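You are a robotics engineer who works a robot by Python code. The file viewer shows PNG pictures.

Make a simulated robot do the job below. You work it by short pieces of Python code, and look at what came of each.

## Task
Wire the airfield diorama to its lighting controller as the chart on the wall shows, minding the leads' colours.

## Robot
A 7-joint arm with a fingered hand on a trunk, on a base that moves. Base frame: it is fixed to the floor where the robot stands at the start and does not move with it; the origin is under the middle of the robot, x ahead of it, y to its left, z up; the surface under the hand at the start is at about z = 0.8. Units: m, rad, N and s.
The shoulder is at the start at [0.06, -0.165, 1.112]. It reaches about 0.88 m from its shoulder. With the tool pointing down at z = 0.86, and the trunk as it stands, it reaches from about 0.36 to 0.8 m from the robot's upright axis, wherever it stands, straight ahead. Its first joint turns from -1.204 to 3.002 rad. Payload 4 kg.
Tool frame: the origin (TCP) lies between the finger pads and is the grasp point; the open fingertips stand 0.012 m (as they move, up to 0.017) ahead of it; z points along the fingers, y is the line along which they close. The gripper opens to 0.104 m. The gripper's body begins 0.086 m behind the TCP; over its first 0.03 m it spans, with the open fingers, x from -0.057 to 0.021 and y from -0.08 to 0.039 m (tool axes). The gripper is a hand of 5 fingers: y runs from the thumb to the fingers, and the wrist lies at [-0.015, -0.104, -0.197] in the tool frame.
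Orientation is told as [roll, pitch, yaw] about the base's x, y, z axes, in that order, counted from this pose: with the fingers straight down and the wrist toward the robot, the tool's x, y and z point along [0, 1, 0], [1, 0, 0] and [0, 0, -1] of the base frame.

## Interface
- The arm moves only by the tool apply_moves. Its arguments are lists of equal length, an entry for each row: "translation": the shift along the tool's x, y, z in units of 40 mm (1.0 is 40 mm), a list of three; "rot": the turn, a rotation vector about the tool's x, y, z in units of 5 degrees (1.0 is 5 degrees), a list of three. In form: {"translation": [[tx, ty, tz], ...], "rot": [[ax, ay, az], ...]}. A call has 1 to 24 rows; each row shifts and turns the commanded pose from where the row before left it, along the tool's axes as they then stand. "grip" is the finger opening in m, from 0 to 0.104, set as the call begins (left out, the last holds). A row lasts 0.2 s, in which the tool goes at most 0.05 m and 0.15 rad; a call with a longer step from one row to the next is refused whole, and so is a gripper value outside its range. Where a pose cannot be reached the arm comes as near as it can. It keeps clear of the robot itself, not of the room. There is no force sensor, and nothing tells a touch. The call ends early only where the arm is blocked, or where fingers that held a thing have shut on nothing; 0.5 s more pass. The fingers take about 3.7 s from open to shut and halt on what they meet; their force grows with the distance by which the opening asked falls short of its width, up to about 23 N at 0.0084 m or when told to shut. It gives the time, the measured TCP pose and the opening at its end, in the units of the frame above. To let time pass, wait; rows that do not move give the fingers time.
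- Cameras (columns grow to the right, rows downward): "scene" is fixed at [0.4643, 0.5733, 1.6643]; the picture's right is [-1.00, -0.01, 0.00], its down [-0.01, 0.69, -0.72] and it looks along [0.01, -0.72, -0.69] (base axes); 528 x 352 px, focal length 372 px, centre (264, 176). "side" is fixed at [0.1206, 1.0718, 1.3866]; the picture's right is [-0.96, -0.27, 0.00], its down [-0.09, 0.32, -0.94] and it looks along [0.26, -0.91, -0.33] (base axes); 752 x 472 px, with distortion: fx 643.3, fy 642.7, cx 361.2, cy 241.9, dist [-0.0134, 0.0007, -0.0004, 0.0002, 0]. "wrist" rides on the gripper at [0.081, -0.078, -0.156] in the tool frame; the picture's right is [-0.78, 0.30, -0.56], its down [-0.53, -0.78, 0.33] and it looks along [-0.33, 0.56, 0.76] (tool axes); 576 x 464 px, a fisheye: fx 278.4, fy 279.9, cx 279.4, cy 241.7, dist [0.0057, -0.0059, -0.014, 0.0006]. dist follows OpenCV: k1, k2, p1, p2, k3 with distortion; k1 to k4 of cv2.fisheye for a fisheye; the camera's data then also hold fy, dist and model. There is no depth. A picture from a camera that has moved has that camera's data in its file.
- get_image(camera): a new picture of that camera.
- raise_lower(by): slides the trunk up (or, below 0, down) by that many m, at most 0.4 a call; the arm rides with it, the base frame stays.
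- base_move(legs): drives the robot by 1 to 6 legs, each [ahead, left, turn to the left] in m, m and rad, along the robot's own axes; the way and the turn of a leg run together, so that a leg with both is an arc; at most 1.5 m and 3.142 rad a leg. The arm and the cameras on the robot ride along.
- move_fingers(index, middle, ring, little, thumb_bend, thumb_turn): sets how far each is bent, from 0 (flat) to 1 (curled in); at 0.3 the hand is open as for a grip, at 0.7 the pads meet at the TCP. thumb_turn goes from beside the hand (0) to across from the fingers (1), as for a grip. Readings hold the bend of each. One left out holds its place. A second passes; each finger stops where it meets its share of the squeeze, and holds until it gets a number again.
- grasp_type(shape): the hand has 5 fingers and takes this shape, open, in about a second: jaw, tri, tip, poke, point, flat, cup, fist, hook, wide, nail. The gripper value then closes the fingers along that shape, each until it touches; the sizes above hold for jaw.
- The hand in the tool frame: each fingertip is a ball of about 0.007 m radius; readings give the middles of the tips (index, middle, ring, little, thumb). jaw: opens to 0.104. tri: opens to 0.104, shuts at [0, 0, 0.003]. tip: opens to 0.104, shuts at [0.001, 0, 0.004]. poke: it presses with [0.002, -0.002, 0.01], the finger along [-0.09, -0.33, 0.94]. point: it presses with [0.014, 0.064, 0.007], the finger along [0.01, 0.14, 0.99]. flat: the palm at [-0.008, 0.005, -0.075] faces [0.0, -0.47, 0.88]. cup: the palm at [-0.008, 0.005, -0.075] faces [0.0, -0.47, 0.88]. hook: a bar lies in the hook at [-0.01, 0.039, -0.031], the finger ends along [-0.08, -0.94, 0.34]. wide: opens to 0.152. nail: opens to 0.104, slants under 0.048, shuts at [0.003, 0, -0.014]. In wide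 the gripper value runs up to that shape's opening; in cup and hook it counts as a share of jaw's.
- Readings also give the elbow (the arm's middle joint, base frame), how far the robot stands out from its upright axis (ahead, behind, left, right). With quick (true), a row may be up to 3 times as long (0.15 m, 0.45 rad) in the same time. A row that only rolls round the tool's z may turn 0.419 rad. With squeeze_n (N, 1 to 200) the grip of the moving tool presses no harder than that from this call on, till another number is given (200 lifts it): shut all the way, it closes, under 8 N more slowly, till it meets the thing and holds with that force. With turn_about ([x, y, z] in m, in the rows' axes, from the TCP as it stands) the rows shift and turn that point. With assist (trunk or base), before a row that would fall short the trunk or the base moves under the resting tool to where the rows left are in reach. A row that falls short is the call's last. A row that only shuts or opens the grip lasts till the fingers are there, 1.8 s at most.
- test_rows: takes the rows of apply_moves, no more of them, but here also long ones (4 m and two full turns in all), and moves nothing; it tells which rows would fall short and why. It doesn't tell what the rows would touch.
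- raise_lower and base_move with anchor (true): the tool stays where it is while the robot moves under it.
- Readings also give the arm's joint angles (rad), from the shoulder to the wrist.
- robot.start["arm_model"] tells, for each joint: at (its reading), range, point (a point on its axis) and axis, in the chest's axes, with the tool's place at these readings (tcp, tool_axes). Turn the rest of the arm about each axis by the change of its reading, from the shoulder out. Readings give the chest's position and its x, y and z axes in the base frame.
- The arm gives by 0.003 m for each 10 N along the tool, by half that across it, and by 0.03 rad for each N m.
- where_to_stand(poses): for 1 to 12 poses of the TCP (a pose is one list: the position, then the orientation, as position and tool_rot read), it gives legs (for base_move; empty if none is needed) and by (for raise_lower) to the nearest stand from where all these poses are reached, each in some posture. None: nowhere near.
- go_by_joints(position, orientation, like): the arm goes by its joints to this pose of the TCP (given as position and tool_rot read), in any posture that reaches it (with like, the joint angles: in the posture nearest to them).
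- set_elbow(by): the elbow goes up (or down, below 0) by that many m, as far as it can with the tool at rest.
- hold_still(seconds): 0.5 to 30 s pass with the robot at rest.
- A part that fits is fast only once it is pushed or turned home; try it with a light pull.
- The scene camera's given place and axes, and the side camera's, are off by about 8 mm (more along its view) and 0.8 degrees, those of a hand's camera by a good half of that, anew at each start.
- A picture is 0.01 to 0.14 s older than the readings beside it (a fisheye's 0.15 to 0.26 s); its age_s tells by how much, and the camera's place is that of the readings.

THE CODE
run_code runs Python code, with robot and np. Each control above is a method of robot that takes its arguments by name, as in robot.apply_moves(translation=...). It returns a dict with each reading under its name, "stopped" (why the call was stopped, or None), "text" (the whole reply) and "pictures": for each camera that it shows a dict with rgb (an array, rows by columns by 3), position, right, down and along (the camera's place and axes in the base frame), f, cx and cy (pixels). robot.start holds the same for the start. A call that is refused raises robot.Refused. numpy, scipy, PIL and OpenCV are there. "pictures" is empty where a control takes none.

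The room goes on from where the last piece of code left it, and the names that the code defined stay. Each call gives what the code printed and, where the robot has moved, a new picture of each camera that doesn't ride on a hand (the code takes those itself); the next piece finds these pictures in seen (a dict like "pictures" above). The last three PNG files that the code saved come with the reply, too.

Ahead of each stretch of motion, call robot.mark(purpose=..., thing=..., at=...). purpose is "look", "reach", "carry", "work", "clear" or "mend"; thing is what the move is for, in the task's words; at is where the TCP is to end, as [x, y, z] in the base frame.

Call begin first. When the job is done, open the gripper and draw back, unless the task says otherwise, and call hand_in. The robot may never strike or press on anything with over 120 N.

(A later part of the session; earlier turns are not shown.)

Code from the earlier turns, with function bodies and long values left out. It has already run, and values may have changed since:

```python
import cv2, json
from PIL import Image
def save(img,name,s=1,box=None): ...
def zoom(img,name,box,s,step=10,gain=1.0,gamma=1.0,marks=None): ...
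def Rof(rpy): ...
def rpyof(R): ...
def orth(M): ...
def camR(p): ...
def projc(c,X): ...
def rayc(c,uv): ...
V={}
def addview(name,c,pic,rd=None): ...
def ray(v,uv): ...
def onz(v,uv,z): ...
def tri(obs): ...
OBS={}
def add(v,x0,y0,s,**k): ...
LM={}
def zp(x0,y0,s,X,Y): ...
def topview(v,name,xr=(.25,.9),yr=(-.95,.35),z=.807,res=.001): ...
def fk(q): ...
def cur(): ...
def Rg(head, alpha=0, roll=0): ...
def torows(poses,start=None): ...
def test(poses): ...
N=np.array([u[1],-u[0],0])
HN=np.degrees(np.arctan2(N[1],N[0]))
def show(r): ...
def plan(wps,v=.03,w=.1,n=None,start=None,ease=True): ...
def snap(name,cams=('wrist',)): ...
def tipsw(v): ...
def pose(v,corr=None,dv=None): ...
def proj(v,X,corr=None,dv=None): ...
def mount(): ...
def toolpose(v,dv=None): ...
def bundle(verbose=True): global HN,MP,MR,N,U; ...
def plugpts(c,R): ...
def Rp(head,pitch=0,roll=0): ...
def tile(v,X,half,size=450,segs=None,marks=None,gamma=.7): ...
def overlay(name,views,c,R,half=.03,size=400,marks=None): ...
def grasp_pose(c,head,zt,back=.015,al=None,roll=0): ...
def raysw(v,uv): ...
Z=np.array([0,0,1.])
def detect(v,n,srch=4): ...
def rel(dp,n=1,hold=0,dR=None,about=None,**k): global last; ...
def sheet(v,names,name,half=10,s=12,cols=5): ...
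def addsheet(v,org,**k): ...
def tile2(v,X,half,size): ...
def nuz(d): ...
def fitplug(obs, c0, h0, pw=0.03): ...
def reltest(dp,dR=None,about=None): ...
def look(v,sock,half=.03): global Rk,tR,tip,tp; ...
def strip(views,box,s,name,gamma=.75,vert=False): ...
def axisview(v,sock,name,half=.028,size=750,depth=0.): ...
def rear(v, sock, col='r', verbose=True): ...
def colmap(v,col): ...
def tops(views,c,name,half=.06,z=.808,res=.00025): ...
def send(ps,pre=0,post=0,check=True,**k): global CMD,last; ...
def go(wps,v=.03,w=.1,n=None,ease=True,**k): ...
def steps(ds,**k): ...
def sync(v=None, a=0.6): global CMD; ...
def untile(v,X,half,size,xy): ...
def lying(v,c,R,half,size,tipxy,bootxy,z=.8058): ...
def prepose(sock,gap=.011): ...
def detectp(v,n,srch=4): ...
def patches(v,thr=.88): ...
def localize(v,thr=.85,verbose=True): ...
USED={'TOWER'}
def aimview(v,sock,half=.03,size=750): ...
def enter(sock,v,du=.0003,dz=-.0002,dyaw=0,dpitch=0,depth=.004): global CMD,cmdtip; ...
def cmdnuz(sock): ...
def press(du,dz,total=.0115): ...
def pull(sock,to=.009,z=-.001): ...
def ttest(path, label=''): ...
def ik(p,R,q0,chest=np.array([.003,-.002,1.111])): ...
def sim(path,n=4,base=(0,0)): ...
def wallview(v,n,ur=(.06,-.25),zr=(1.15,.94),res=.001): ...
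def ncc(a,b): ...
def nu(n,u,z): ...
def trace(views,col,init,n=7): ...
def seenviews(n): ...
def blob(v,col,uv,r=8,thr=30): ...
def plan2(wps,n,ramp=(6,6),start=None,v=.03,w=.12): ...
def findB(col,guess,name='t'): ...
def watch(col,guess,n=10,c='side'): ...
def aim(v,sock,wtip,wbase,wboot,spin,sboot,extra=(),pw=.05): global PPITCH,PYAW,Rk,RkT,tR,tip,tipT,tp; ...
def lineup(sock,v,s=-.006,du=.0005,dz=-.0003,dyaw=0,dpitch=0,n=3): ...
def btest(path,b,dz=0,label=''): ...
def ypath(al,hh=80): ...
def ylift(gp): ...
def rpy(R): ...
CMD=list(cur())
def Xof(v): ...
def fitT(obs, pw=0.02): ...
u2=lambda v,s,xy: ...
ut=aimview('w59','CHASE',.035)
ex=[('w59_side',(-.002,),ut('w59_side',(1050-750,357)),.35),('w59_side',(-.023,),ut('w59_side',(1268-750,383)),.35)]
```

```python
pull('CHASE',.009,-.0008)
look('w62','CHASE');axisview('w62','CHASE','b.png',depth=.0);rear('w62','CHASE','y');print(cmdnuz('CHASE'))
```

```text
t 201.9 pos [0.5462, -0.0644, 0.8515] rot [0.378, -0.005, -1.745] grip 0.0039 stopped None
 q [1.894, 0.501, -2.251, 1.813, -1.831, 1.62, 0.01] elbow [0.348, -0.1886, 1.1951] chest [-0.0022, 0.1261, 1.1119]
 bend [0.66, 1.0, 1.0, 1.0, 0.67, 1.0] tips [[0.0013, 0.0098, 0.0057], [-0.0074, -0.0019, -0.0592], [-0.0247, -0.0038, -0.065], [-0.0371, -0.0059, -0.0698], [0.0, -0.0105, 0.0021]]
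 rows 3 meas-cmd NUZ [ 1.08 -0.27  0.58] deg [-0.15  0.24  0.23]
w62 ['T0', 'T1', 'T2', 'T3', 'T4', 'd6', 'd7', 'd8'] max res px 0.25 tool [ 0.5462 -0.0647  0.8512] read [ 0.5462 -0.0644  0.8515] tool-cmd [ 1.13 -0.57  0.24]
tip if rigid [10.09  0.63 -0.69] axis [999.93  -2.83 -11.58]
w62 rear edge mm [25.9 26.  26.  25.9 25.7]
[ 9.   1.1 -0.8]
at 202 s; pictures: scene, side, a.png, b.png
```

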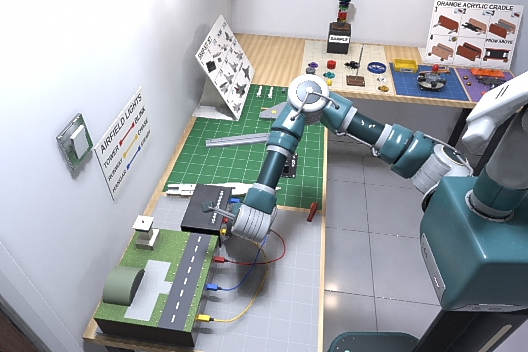

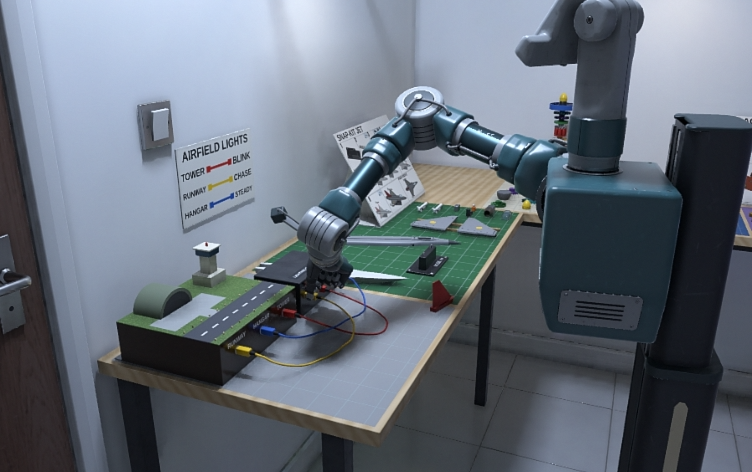

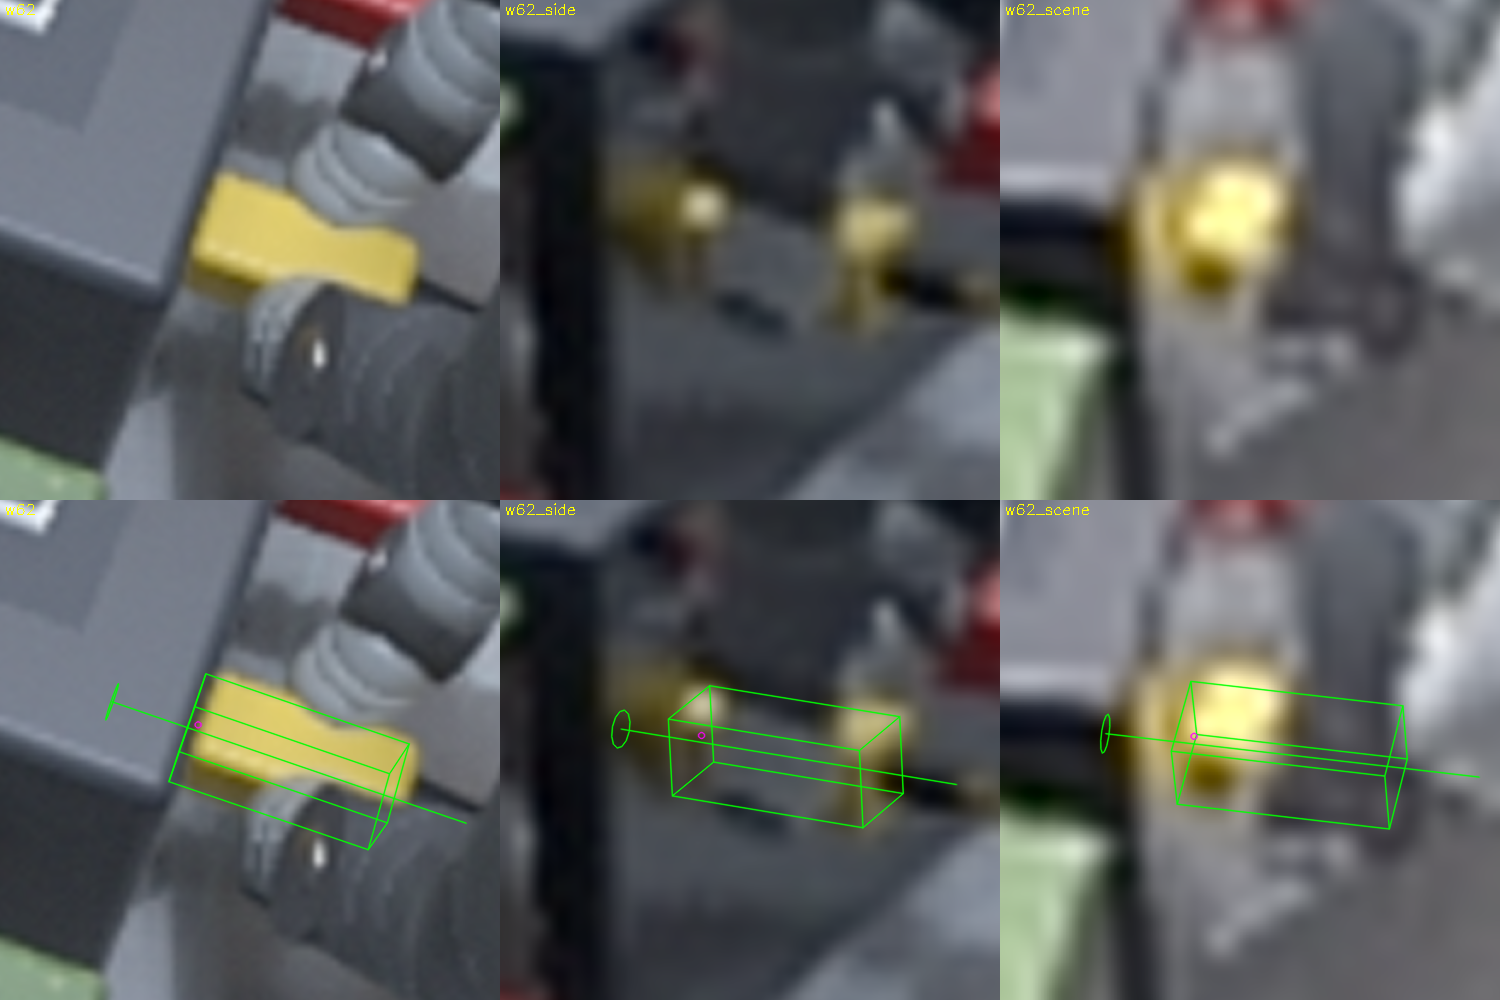

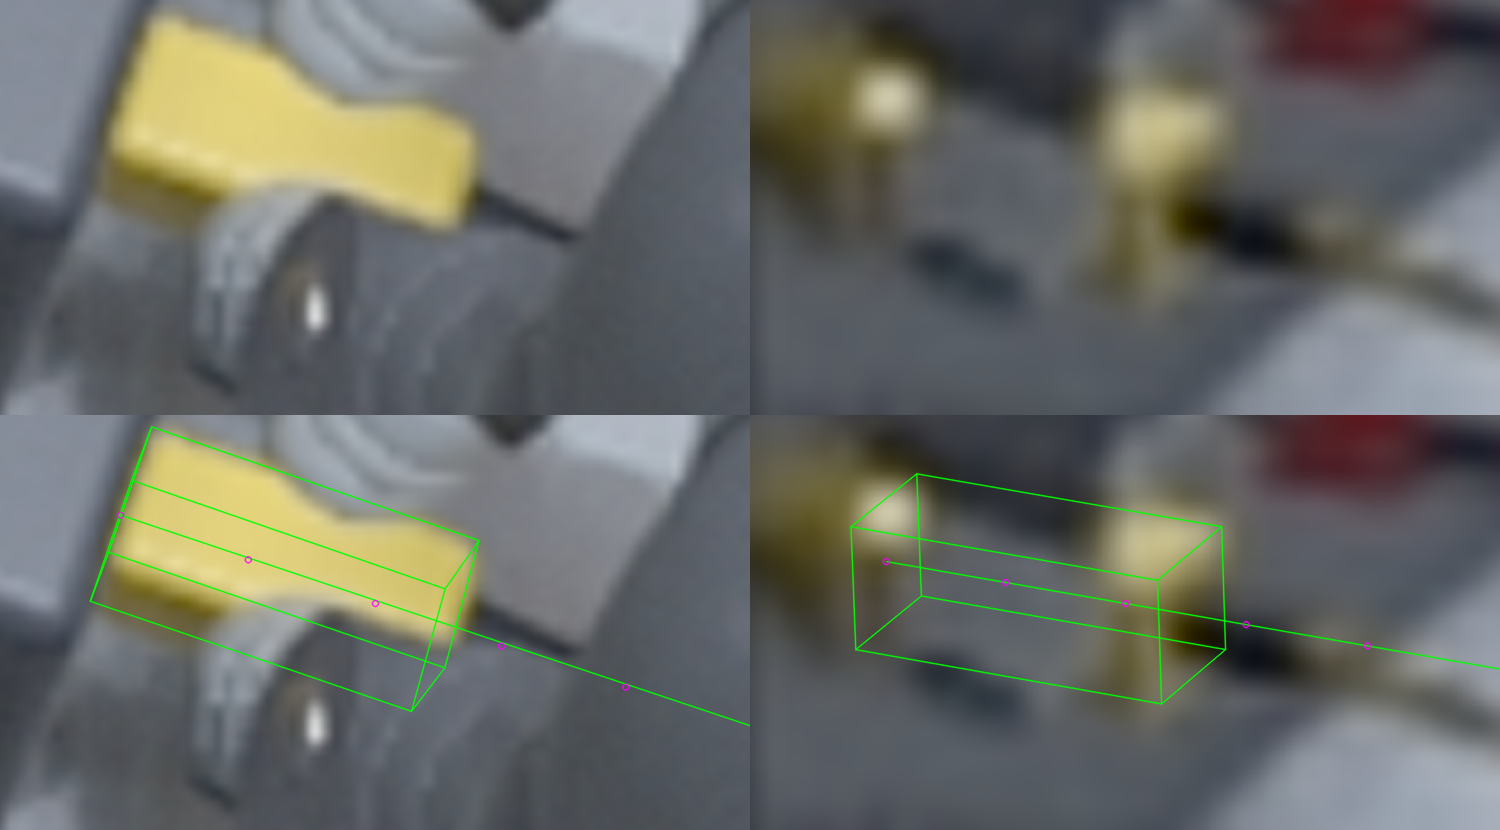

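```python
USED.add('CHASE')
up=CMD[0]-N*.018+Z*.045;endp=np.array([.41,-.04,1.0])
robot.mark(purpose='clear',thing='yellow plug in CHASE',at=endp.tolist())
go([(up,CMD[1])],v=.015,pre=1,grip=.02)
send(plan2([(endp,CMD[1])],10,ramp=(2,3)),grip=.08)
snap('w63',('wrist','scene','side'));localize('w63')
Image.fromarray(V['w63']['rgb']).resize((1152,928),Image.LANCZOS).save('a.png')
zoom(V['w63_side']['rgb'],'b.png',(160,115,420,395),4,20)
for s_,c_ in(('RUNWAY','y'),('HANGAR','b'),('TOWER','r'),('CHASE','y'),('BLINK','r'),('STEADY','b')): print(s_,rear('w63',s_,c_,False))
print([k for k in V if 'side' in k or 'scene' in k][:6])
```

```text
t 204.2 pos [0.5289, -0.0597, 0.8987] rot [0.379, 0.0, -1.742] grip 0.0218 stopped None
 q [2.004, 0.532, -2.224, 1.906, -1.758, 1.679, 0.005] elbow [0.3327, -0.1962, 1.2245] chest [-0.0028, 0.1266, 1.1106]
 bend [0.61, 0.93, 0.95, 0.96, 0.61, 1.0] tips [[0.0002, 0.0182, 0.0034], [-0.0094, -0.0041, -0.048], [-0.0255, -0.0068, -0.0565], [-0.0371, -0.0083, -0.0625], [0.0004, -0.0183, 0.0031]]
 rows 5 meas-cmd NUZ [1.31 2.12 2.78] deg [0.12 0.13 0.4 ]
t 206.7 pos [0.4101, -0.04, 1.0018] rot [0.379, 0.0, -1.742] grip 0.0791 stopped None
 q [2.328, 0.579, -2.124, 2.271, -1.419, 1.817, 0.171] elbow [0.2742, -0.2073, 1.3039] chest [-0.0031, 0.1262, 1.1111]
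 bend [0.39, 0.93, 0.95, 0.96, 0.4, 1.0] tips [[0.0003, 0.0465, 0.004], [-0.0094, -0.0041, -0.048], [-0.0255, -0.0068, -0.0565], [-0.0371, -0.0083, -0.0625], [0.0007, -0.0475, 0.0027]]
 rows 10 meas-cmd NUZ [0.1  0.01 1.8 ] deg [0.12 0.13 0.4 ]
w63 ['T0', 'T1', 'T2', 'T3', 'T4', 'DIM', 'd4', 'd5', 'd6', 'd7', 'd8'] max res px 0.52 tool [ 0.4109 -0.0396  1.0007] read [ 0.4101 -0.04    1.0018] tool-cmd [0.82 0.53 0.71]
code27:11: RuntimeWarning: All-NaN slice encountered
  return np.nanmedian(out)
RUNWAY nan
HANGAR 49.89999999999979
TOWER 49.89999999999979
CHASE 26.099999999999937
BLINK 26.099999999999937
STEADY 25.99999999999994
['scene', 'side', 'w1_scene', 'w1_side', 'w2_scene', 'w2_side']
at 207 s; pictures: scene, side, a.png, b.png
```

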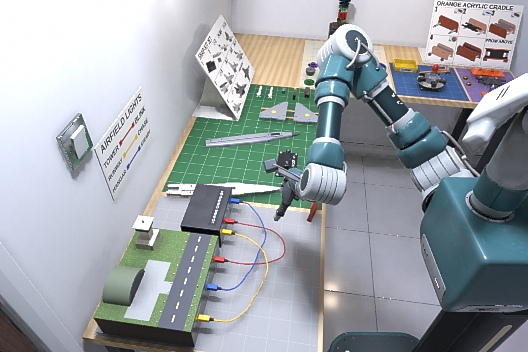

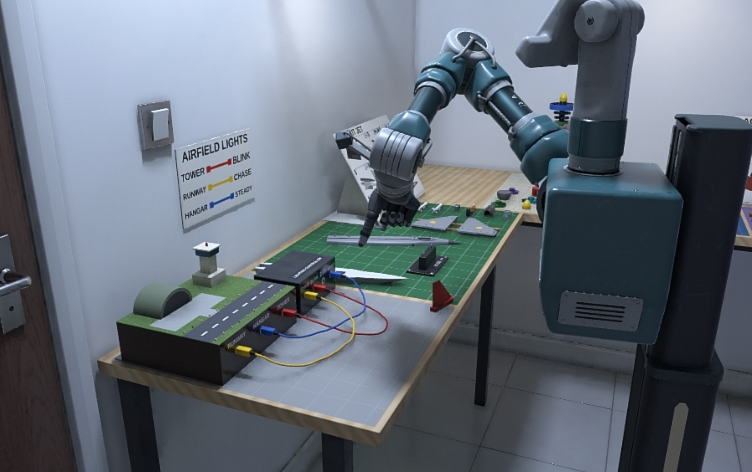

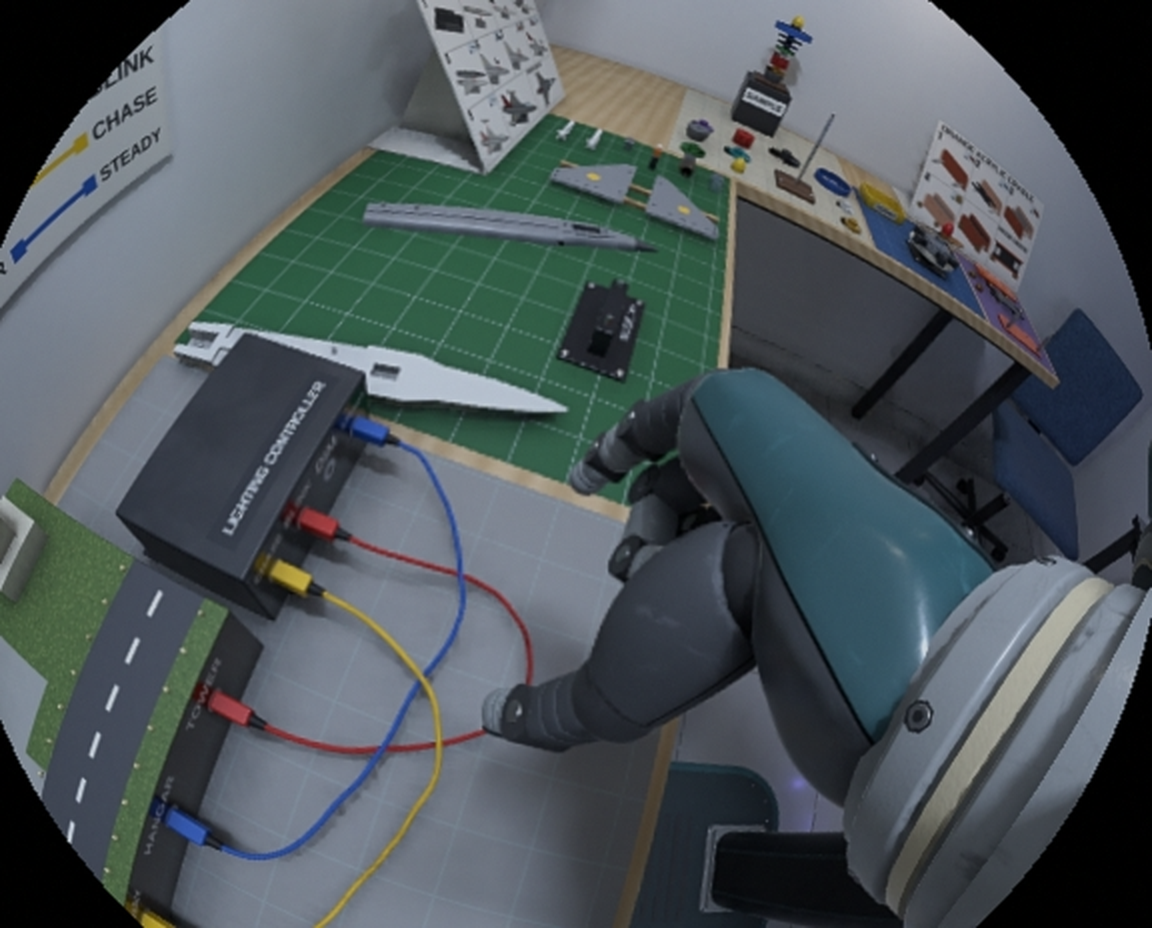

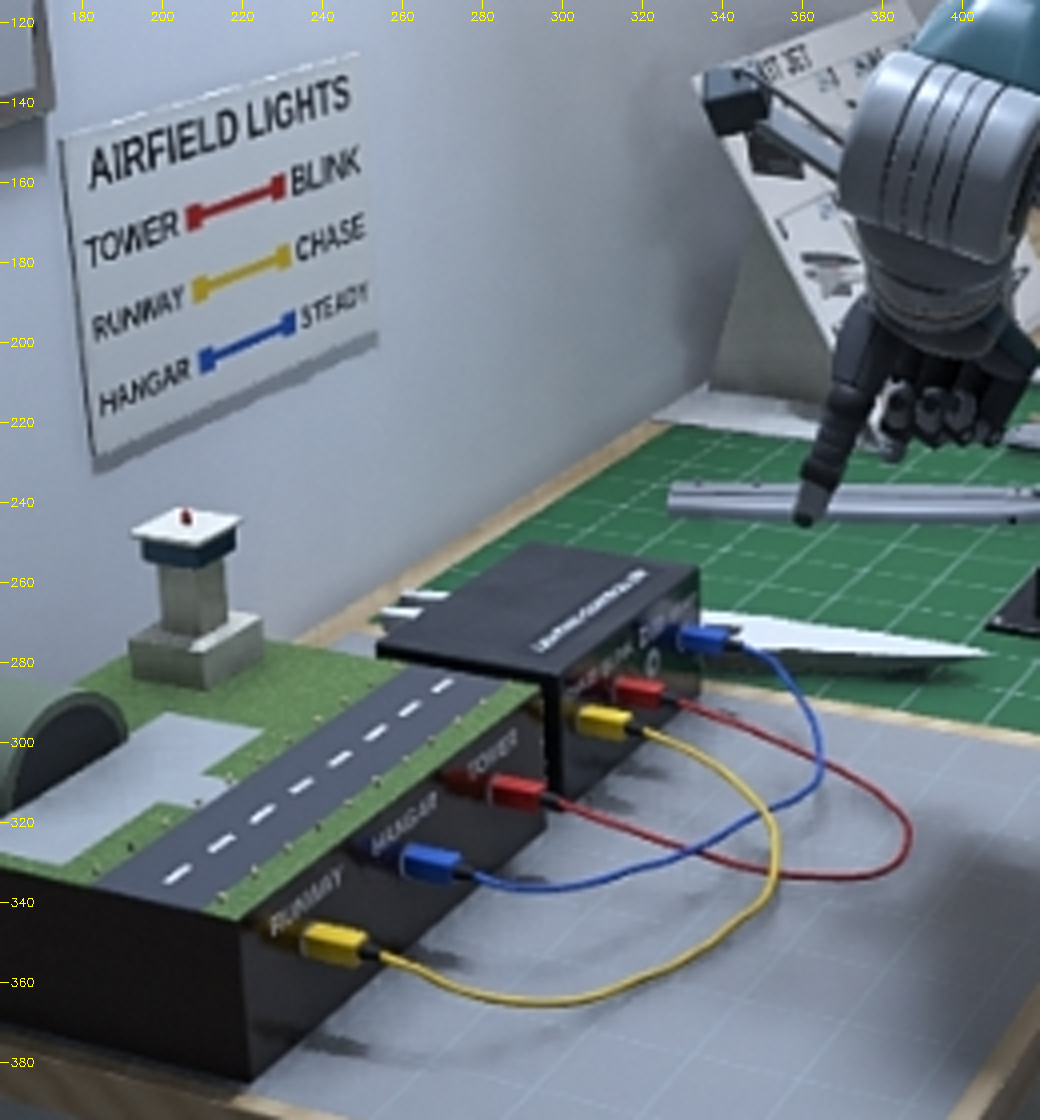

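```python
S6=['RUNWAY','HANGAR','TOWER','CHASE','BLINK','STEADY']
rows=[np.hstack([tile(v,LM[s]-N*.012,.028,260,plugpts(LM[s],Rp(HN))[:12] if ov else None) for s in S6]) for v,ov in(('w63_side',0),('w63_side',1),('w63',0),('w63',1))]
Image.fromarray(np.vstack(rows)).save('a.png')
def panel(v):
    uu,zz=np.meshgrid(np.linspace(.31,-.15,1380),np.linspace(.885,.82,195))
    P=N*.5667+uu[...,None]*U+zz[...,None]*Z;uv=proj(v,P.reshape(-1,3)).reshape(195,1380,2).astype(np.float32)
    return (255*(cv2.remap(V[v]['rgb'],uv[...,0],uv[...,1],cv2.INTER_CUBIC)/255.)**.7).astype(np.uint8)
Image.fromarray(np.vstack([panel(v) for v in('w0','w1','w2','w49')])).save('b.png')
a=np.vstack([np.hstack([V[k]['rgb'][30:250,140:400] for k in('scene','w47_scene','w63_scene')]),np.hstack([V[k]['rgb'][110:330,300:560] for k in('side','w47_side','w63_side')])])
Image.fromarray(a).resize((1560,880),Image.LANCZOS).save('c.png')
```

```text
at 207 s; pictures: a.png, b.png, c.png
```

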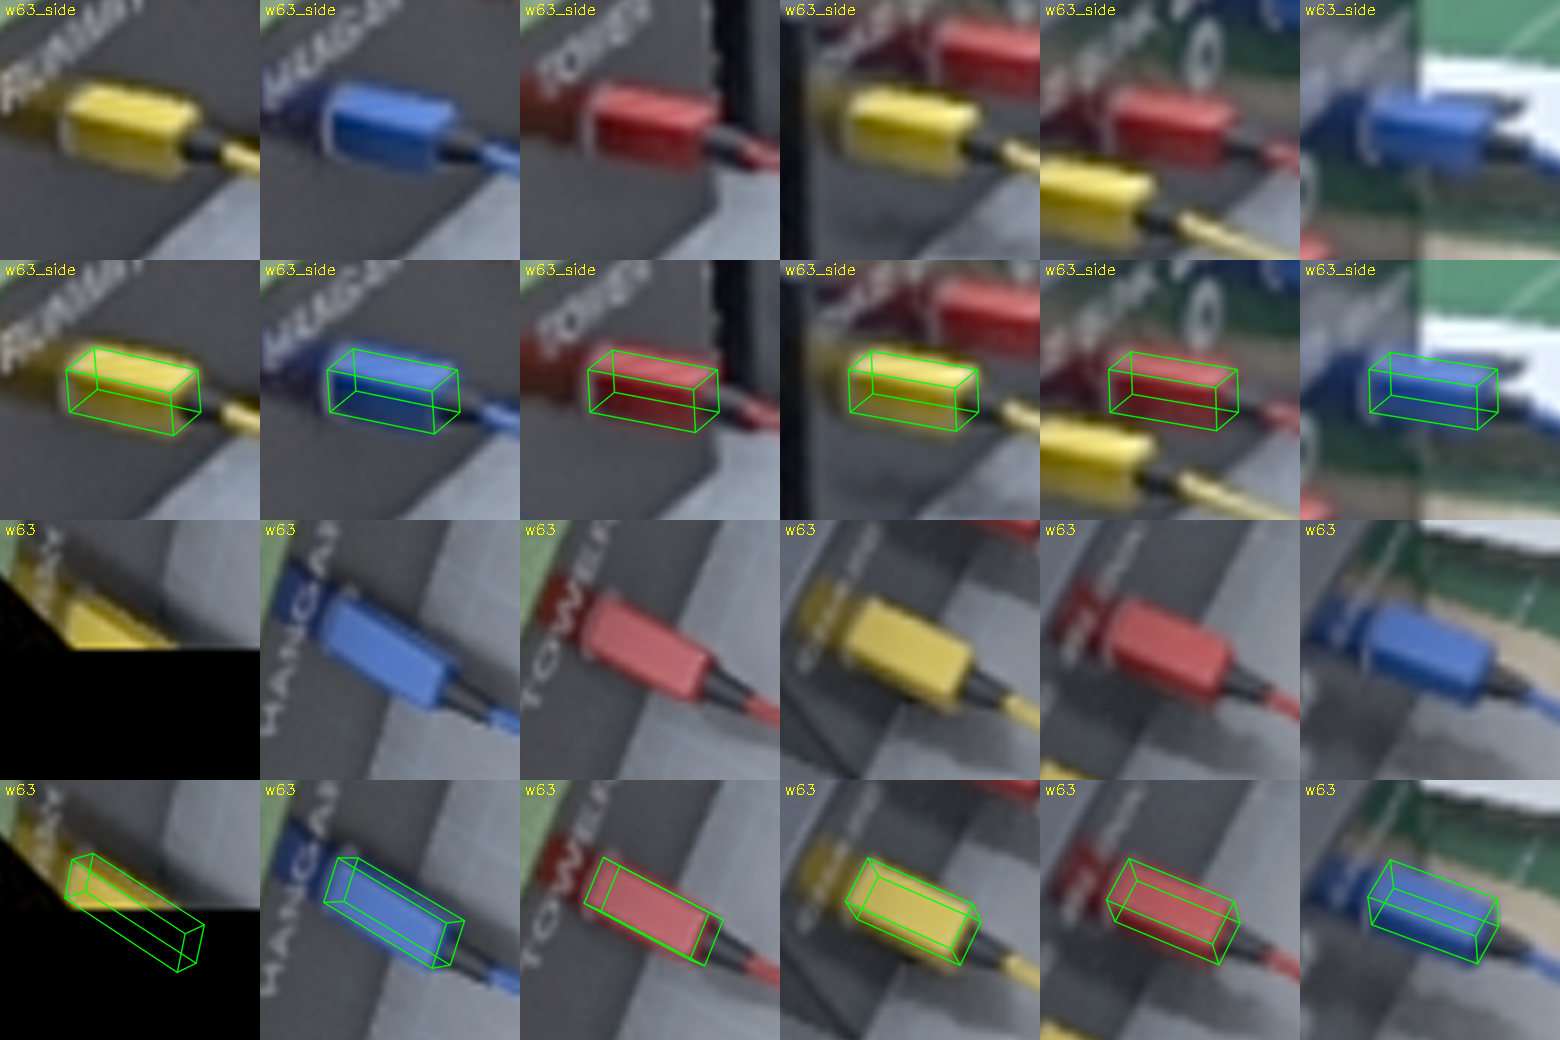

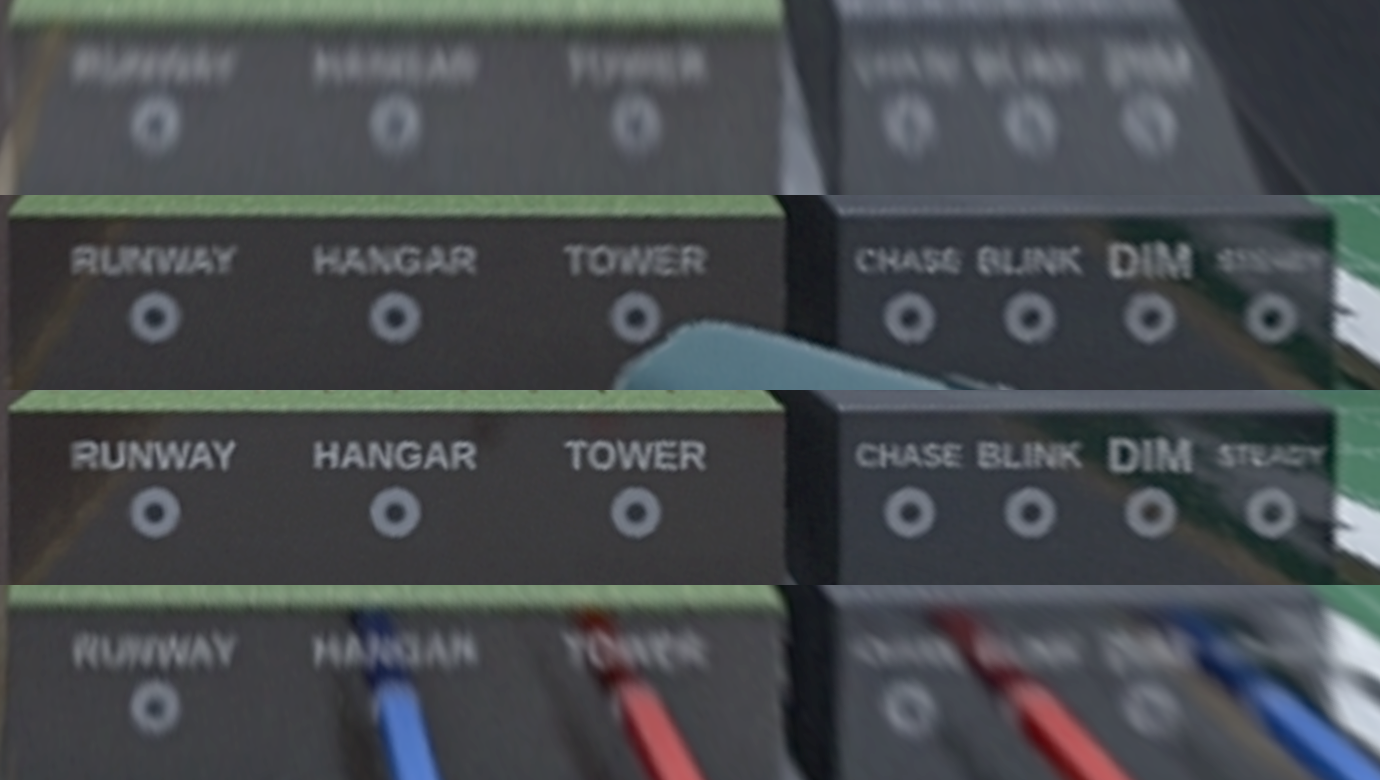

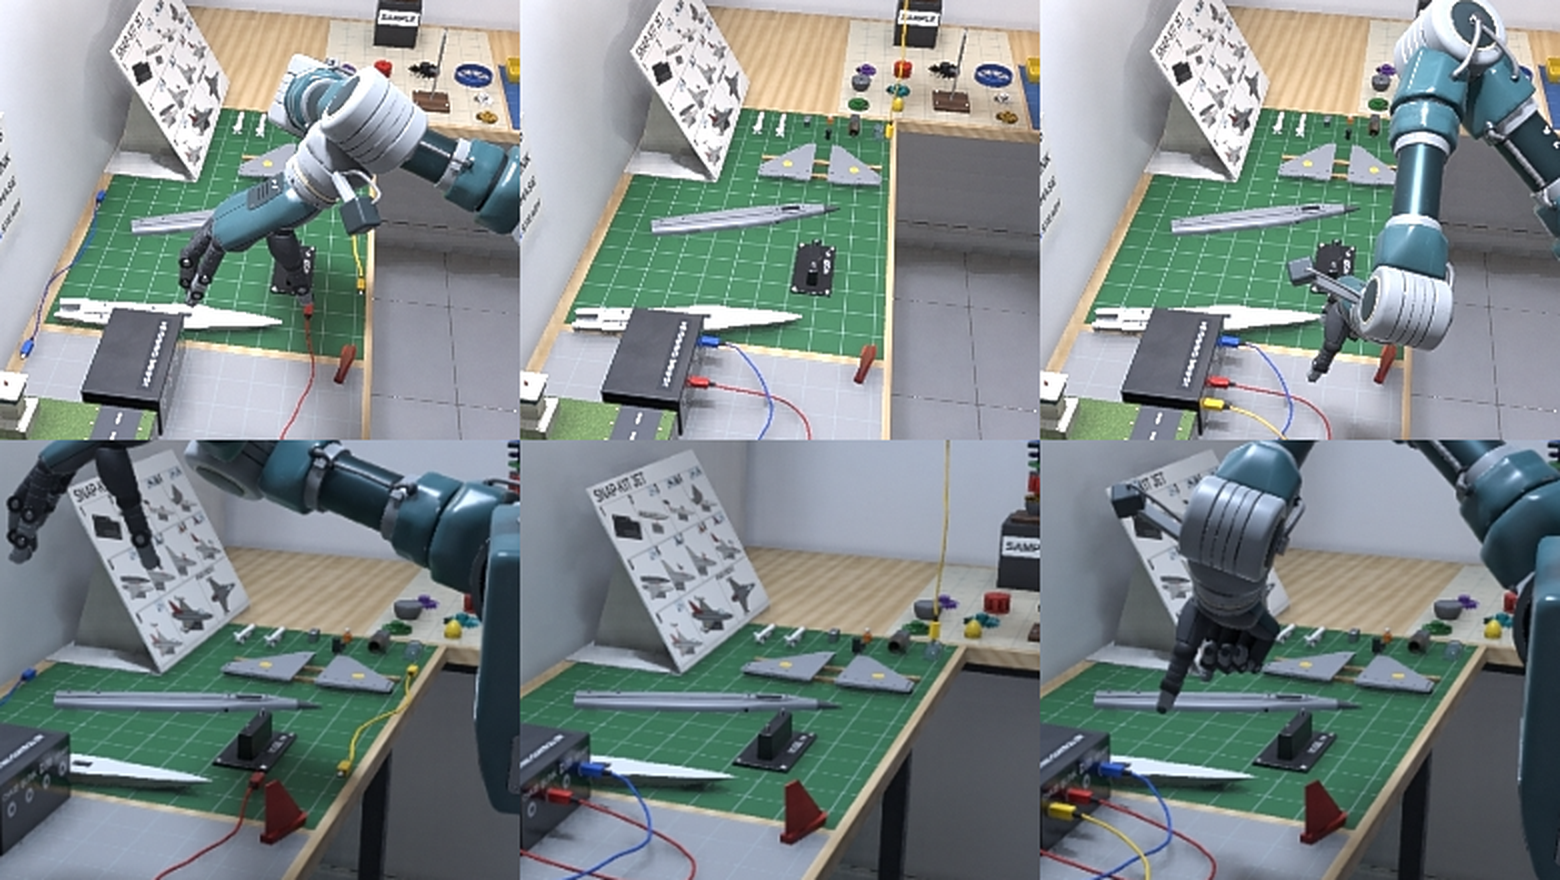

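Request:
hand_in()

```text
Handed in.
```

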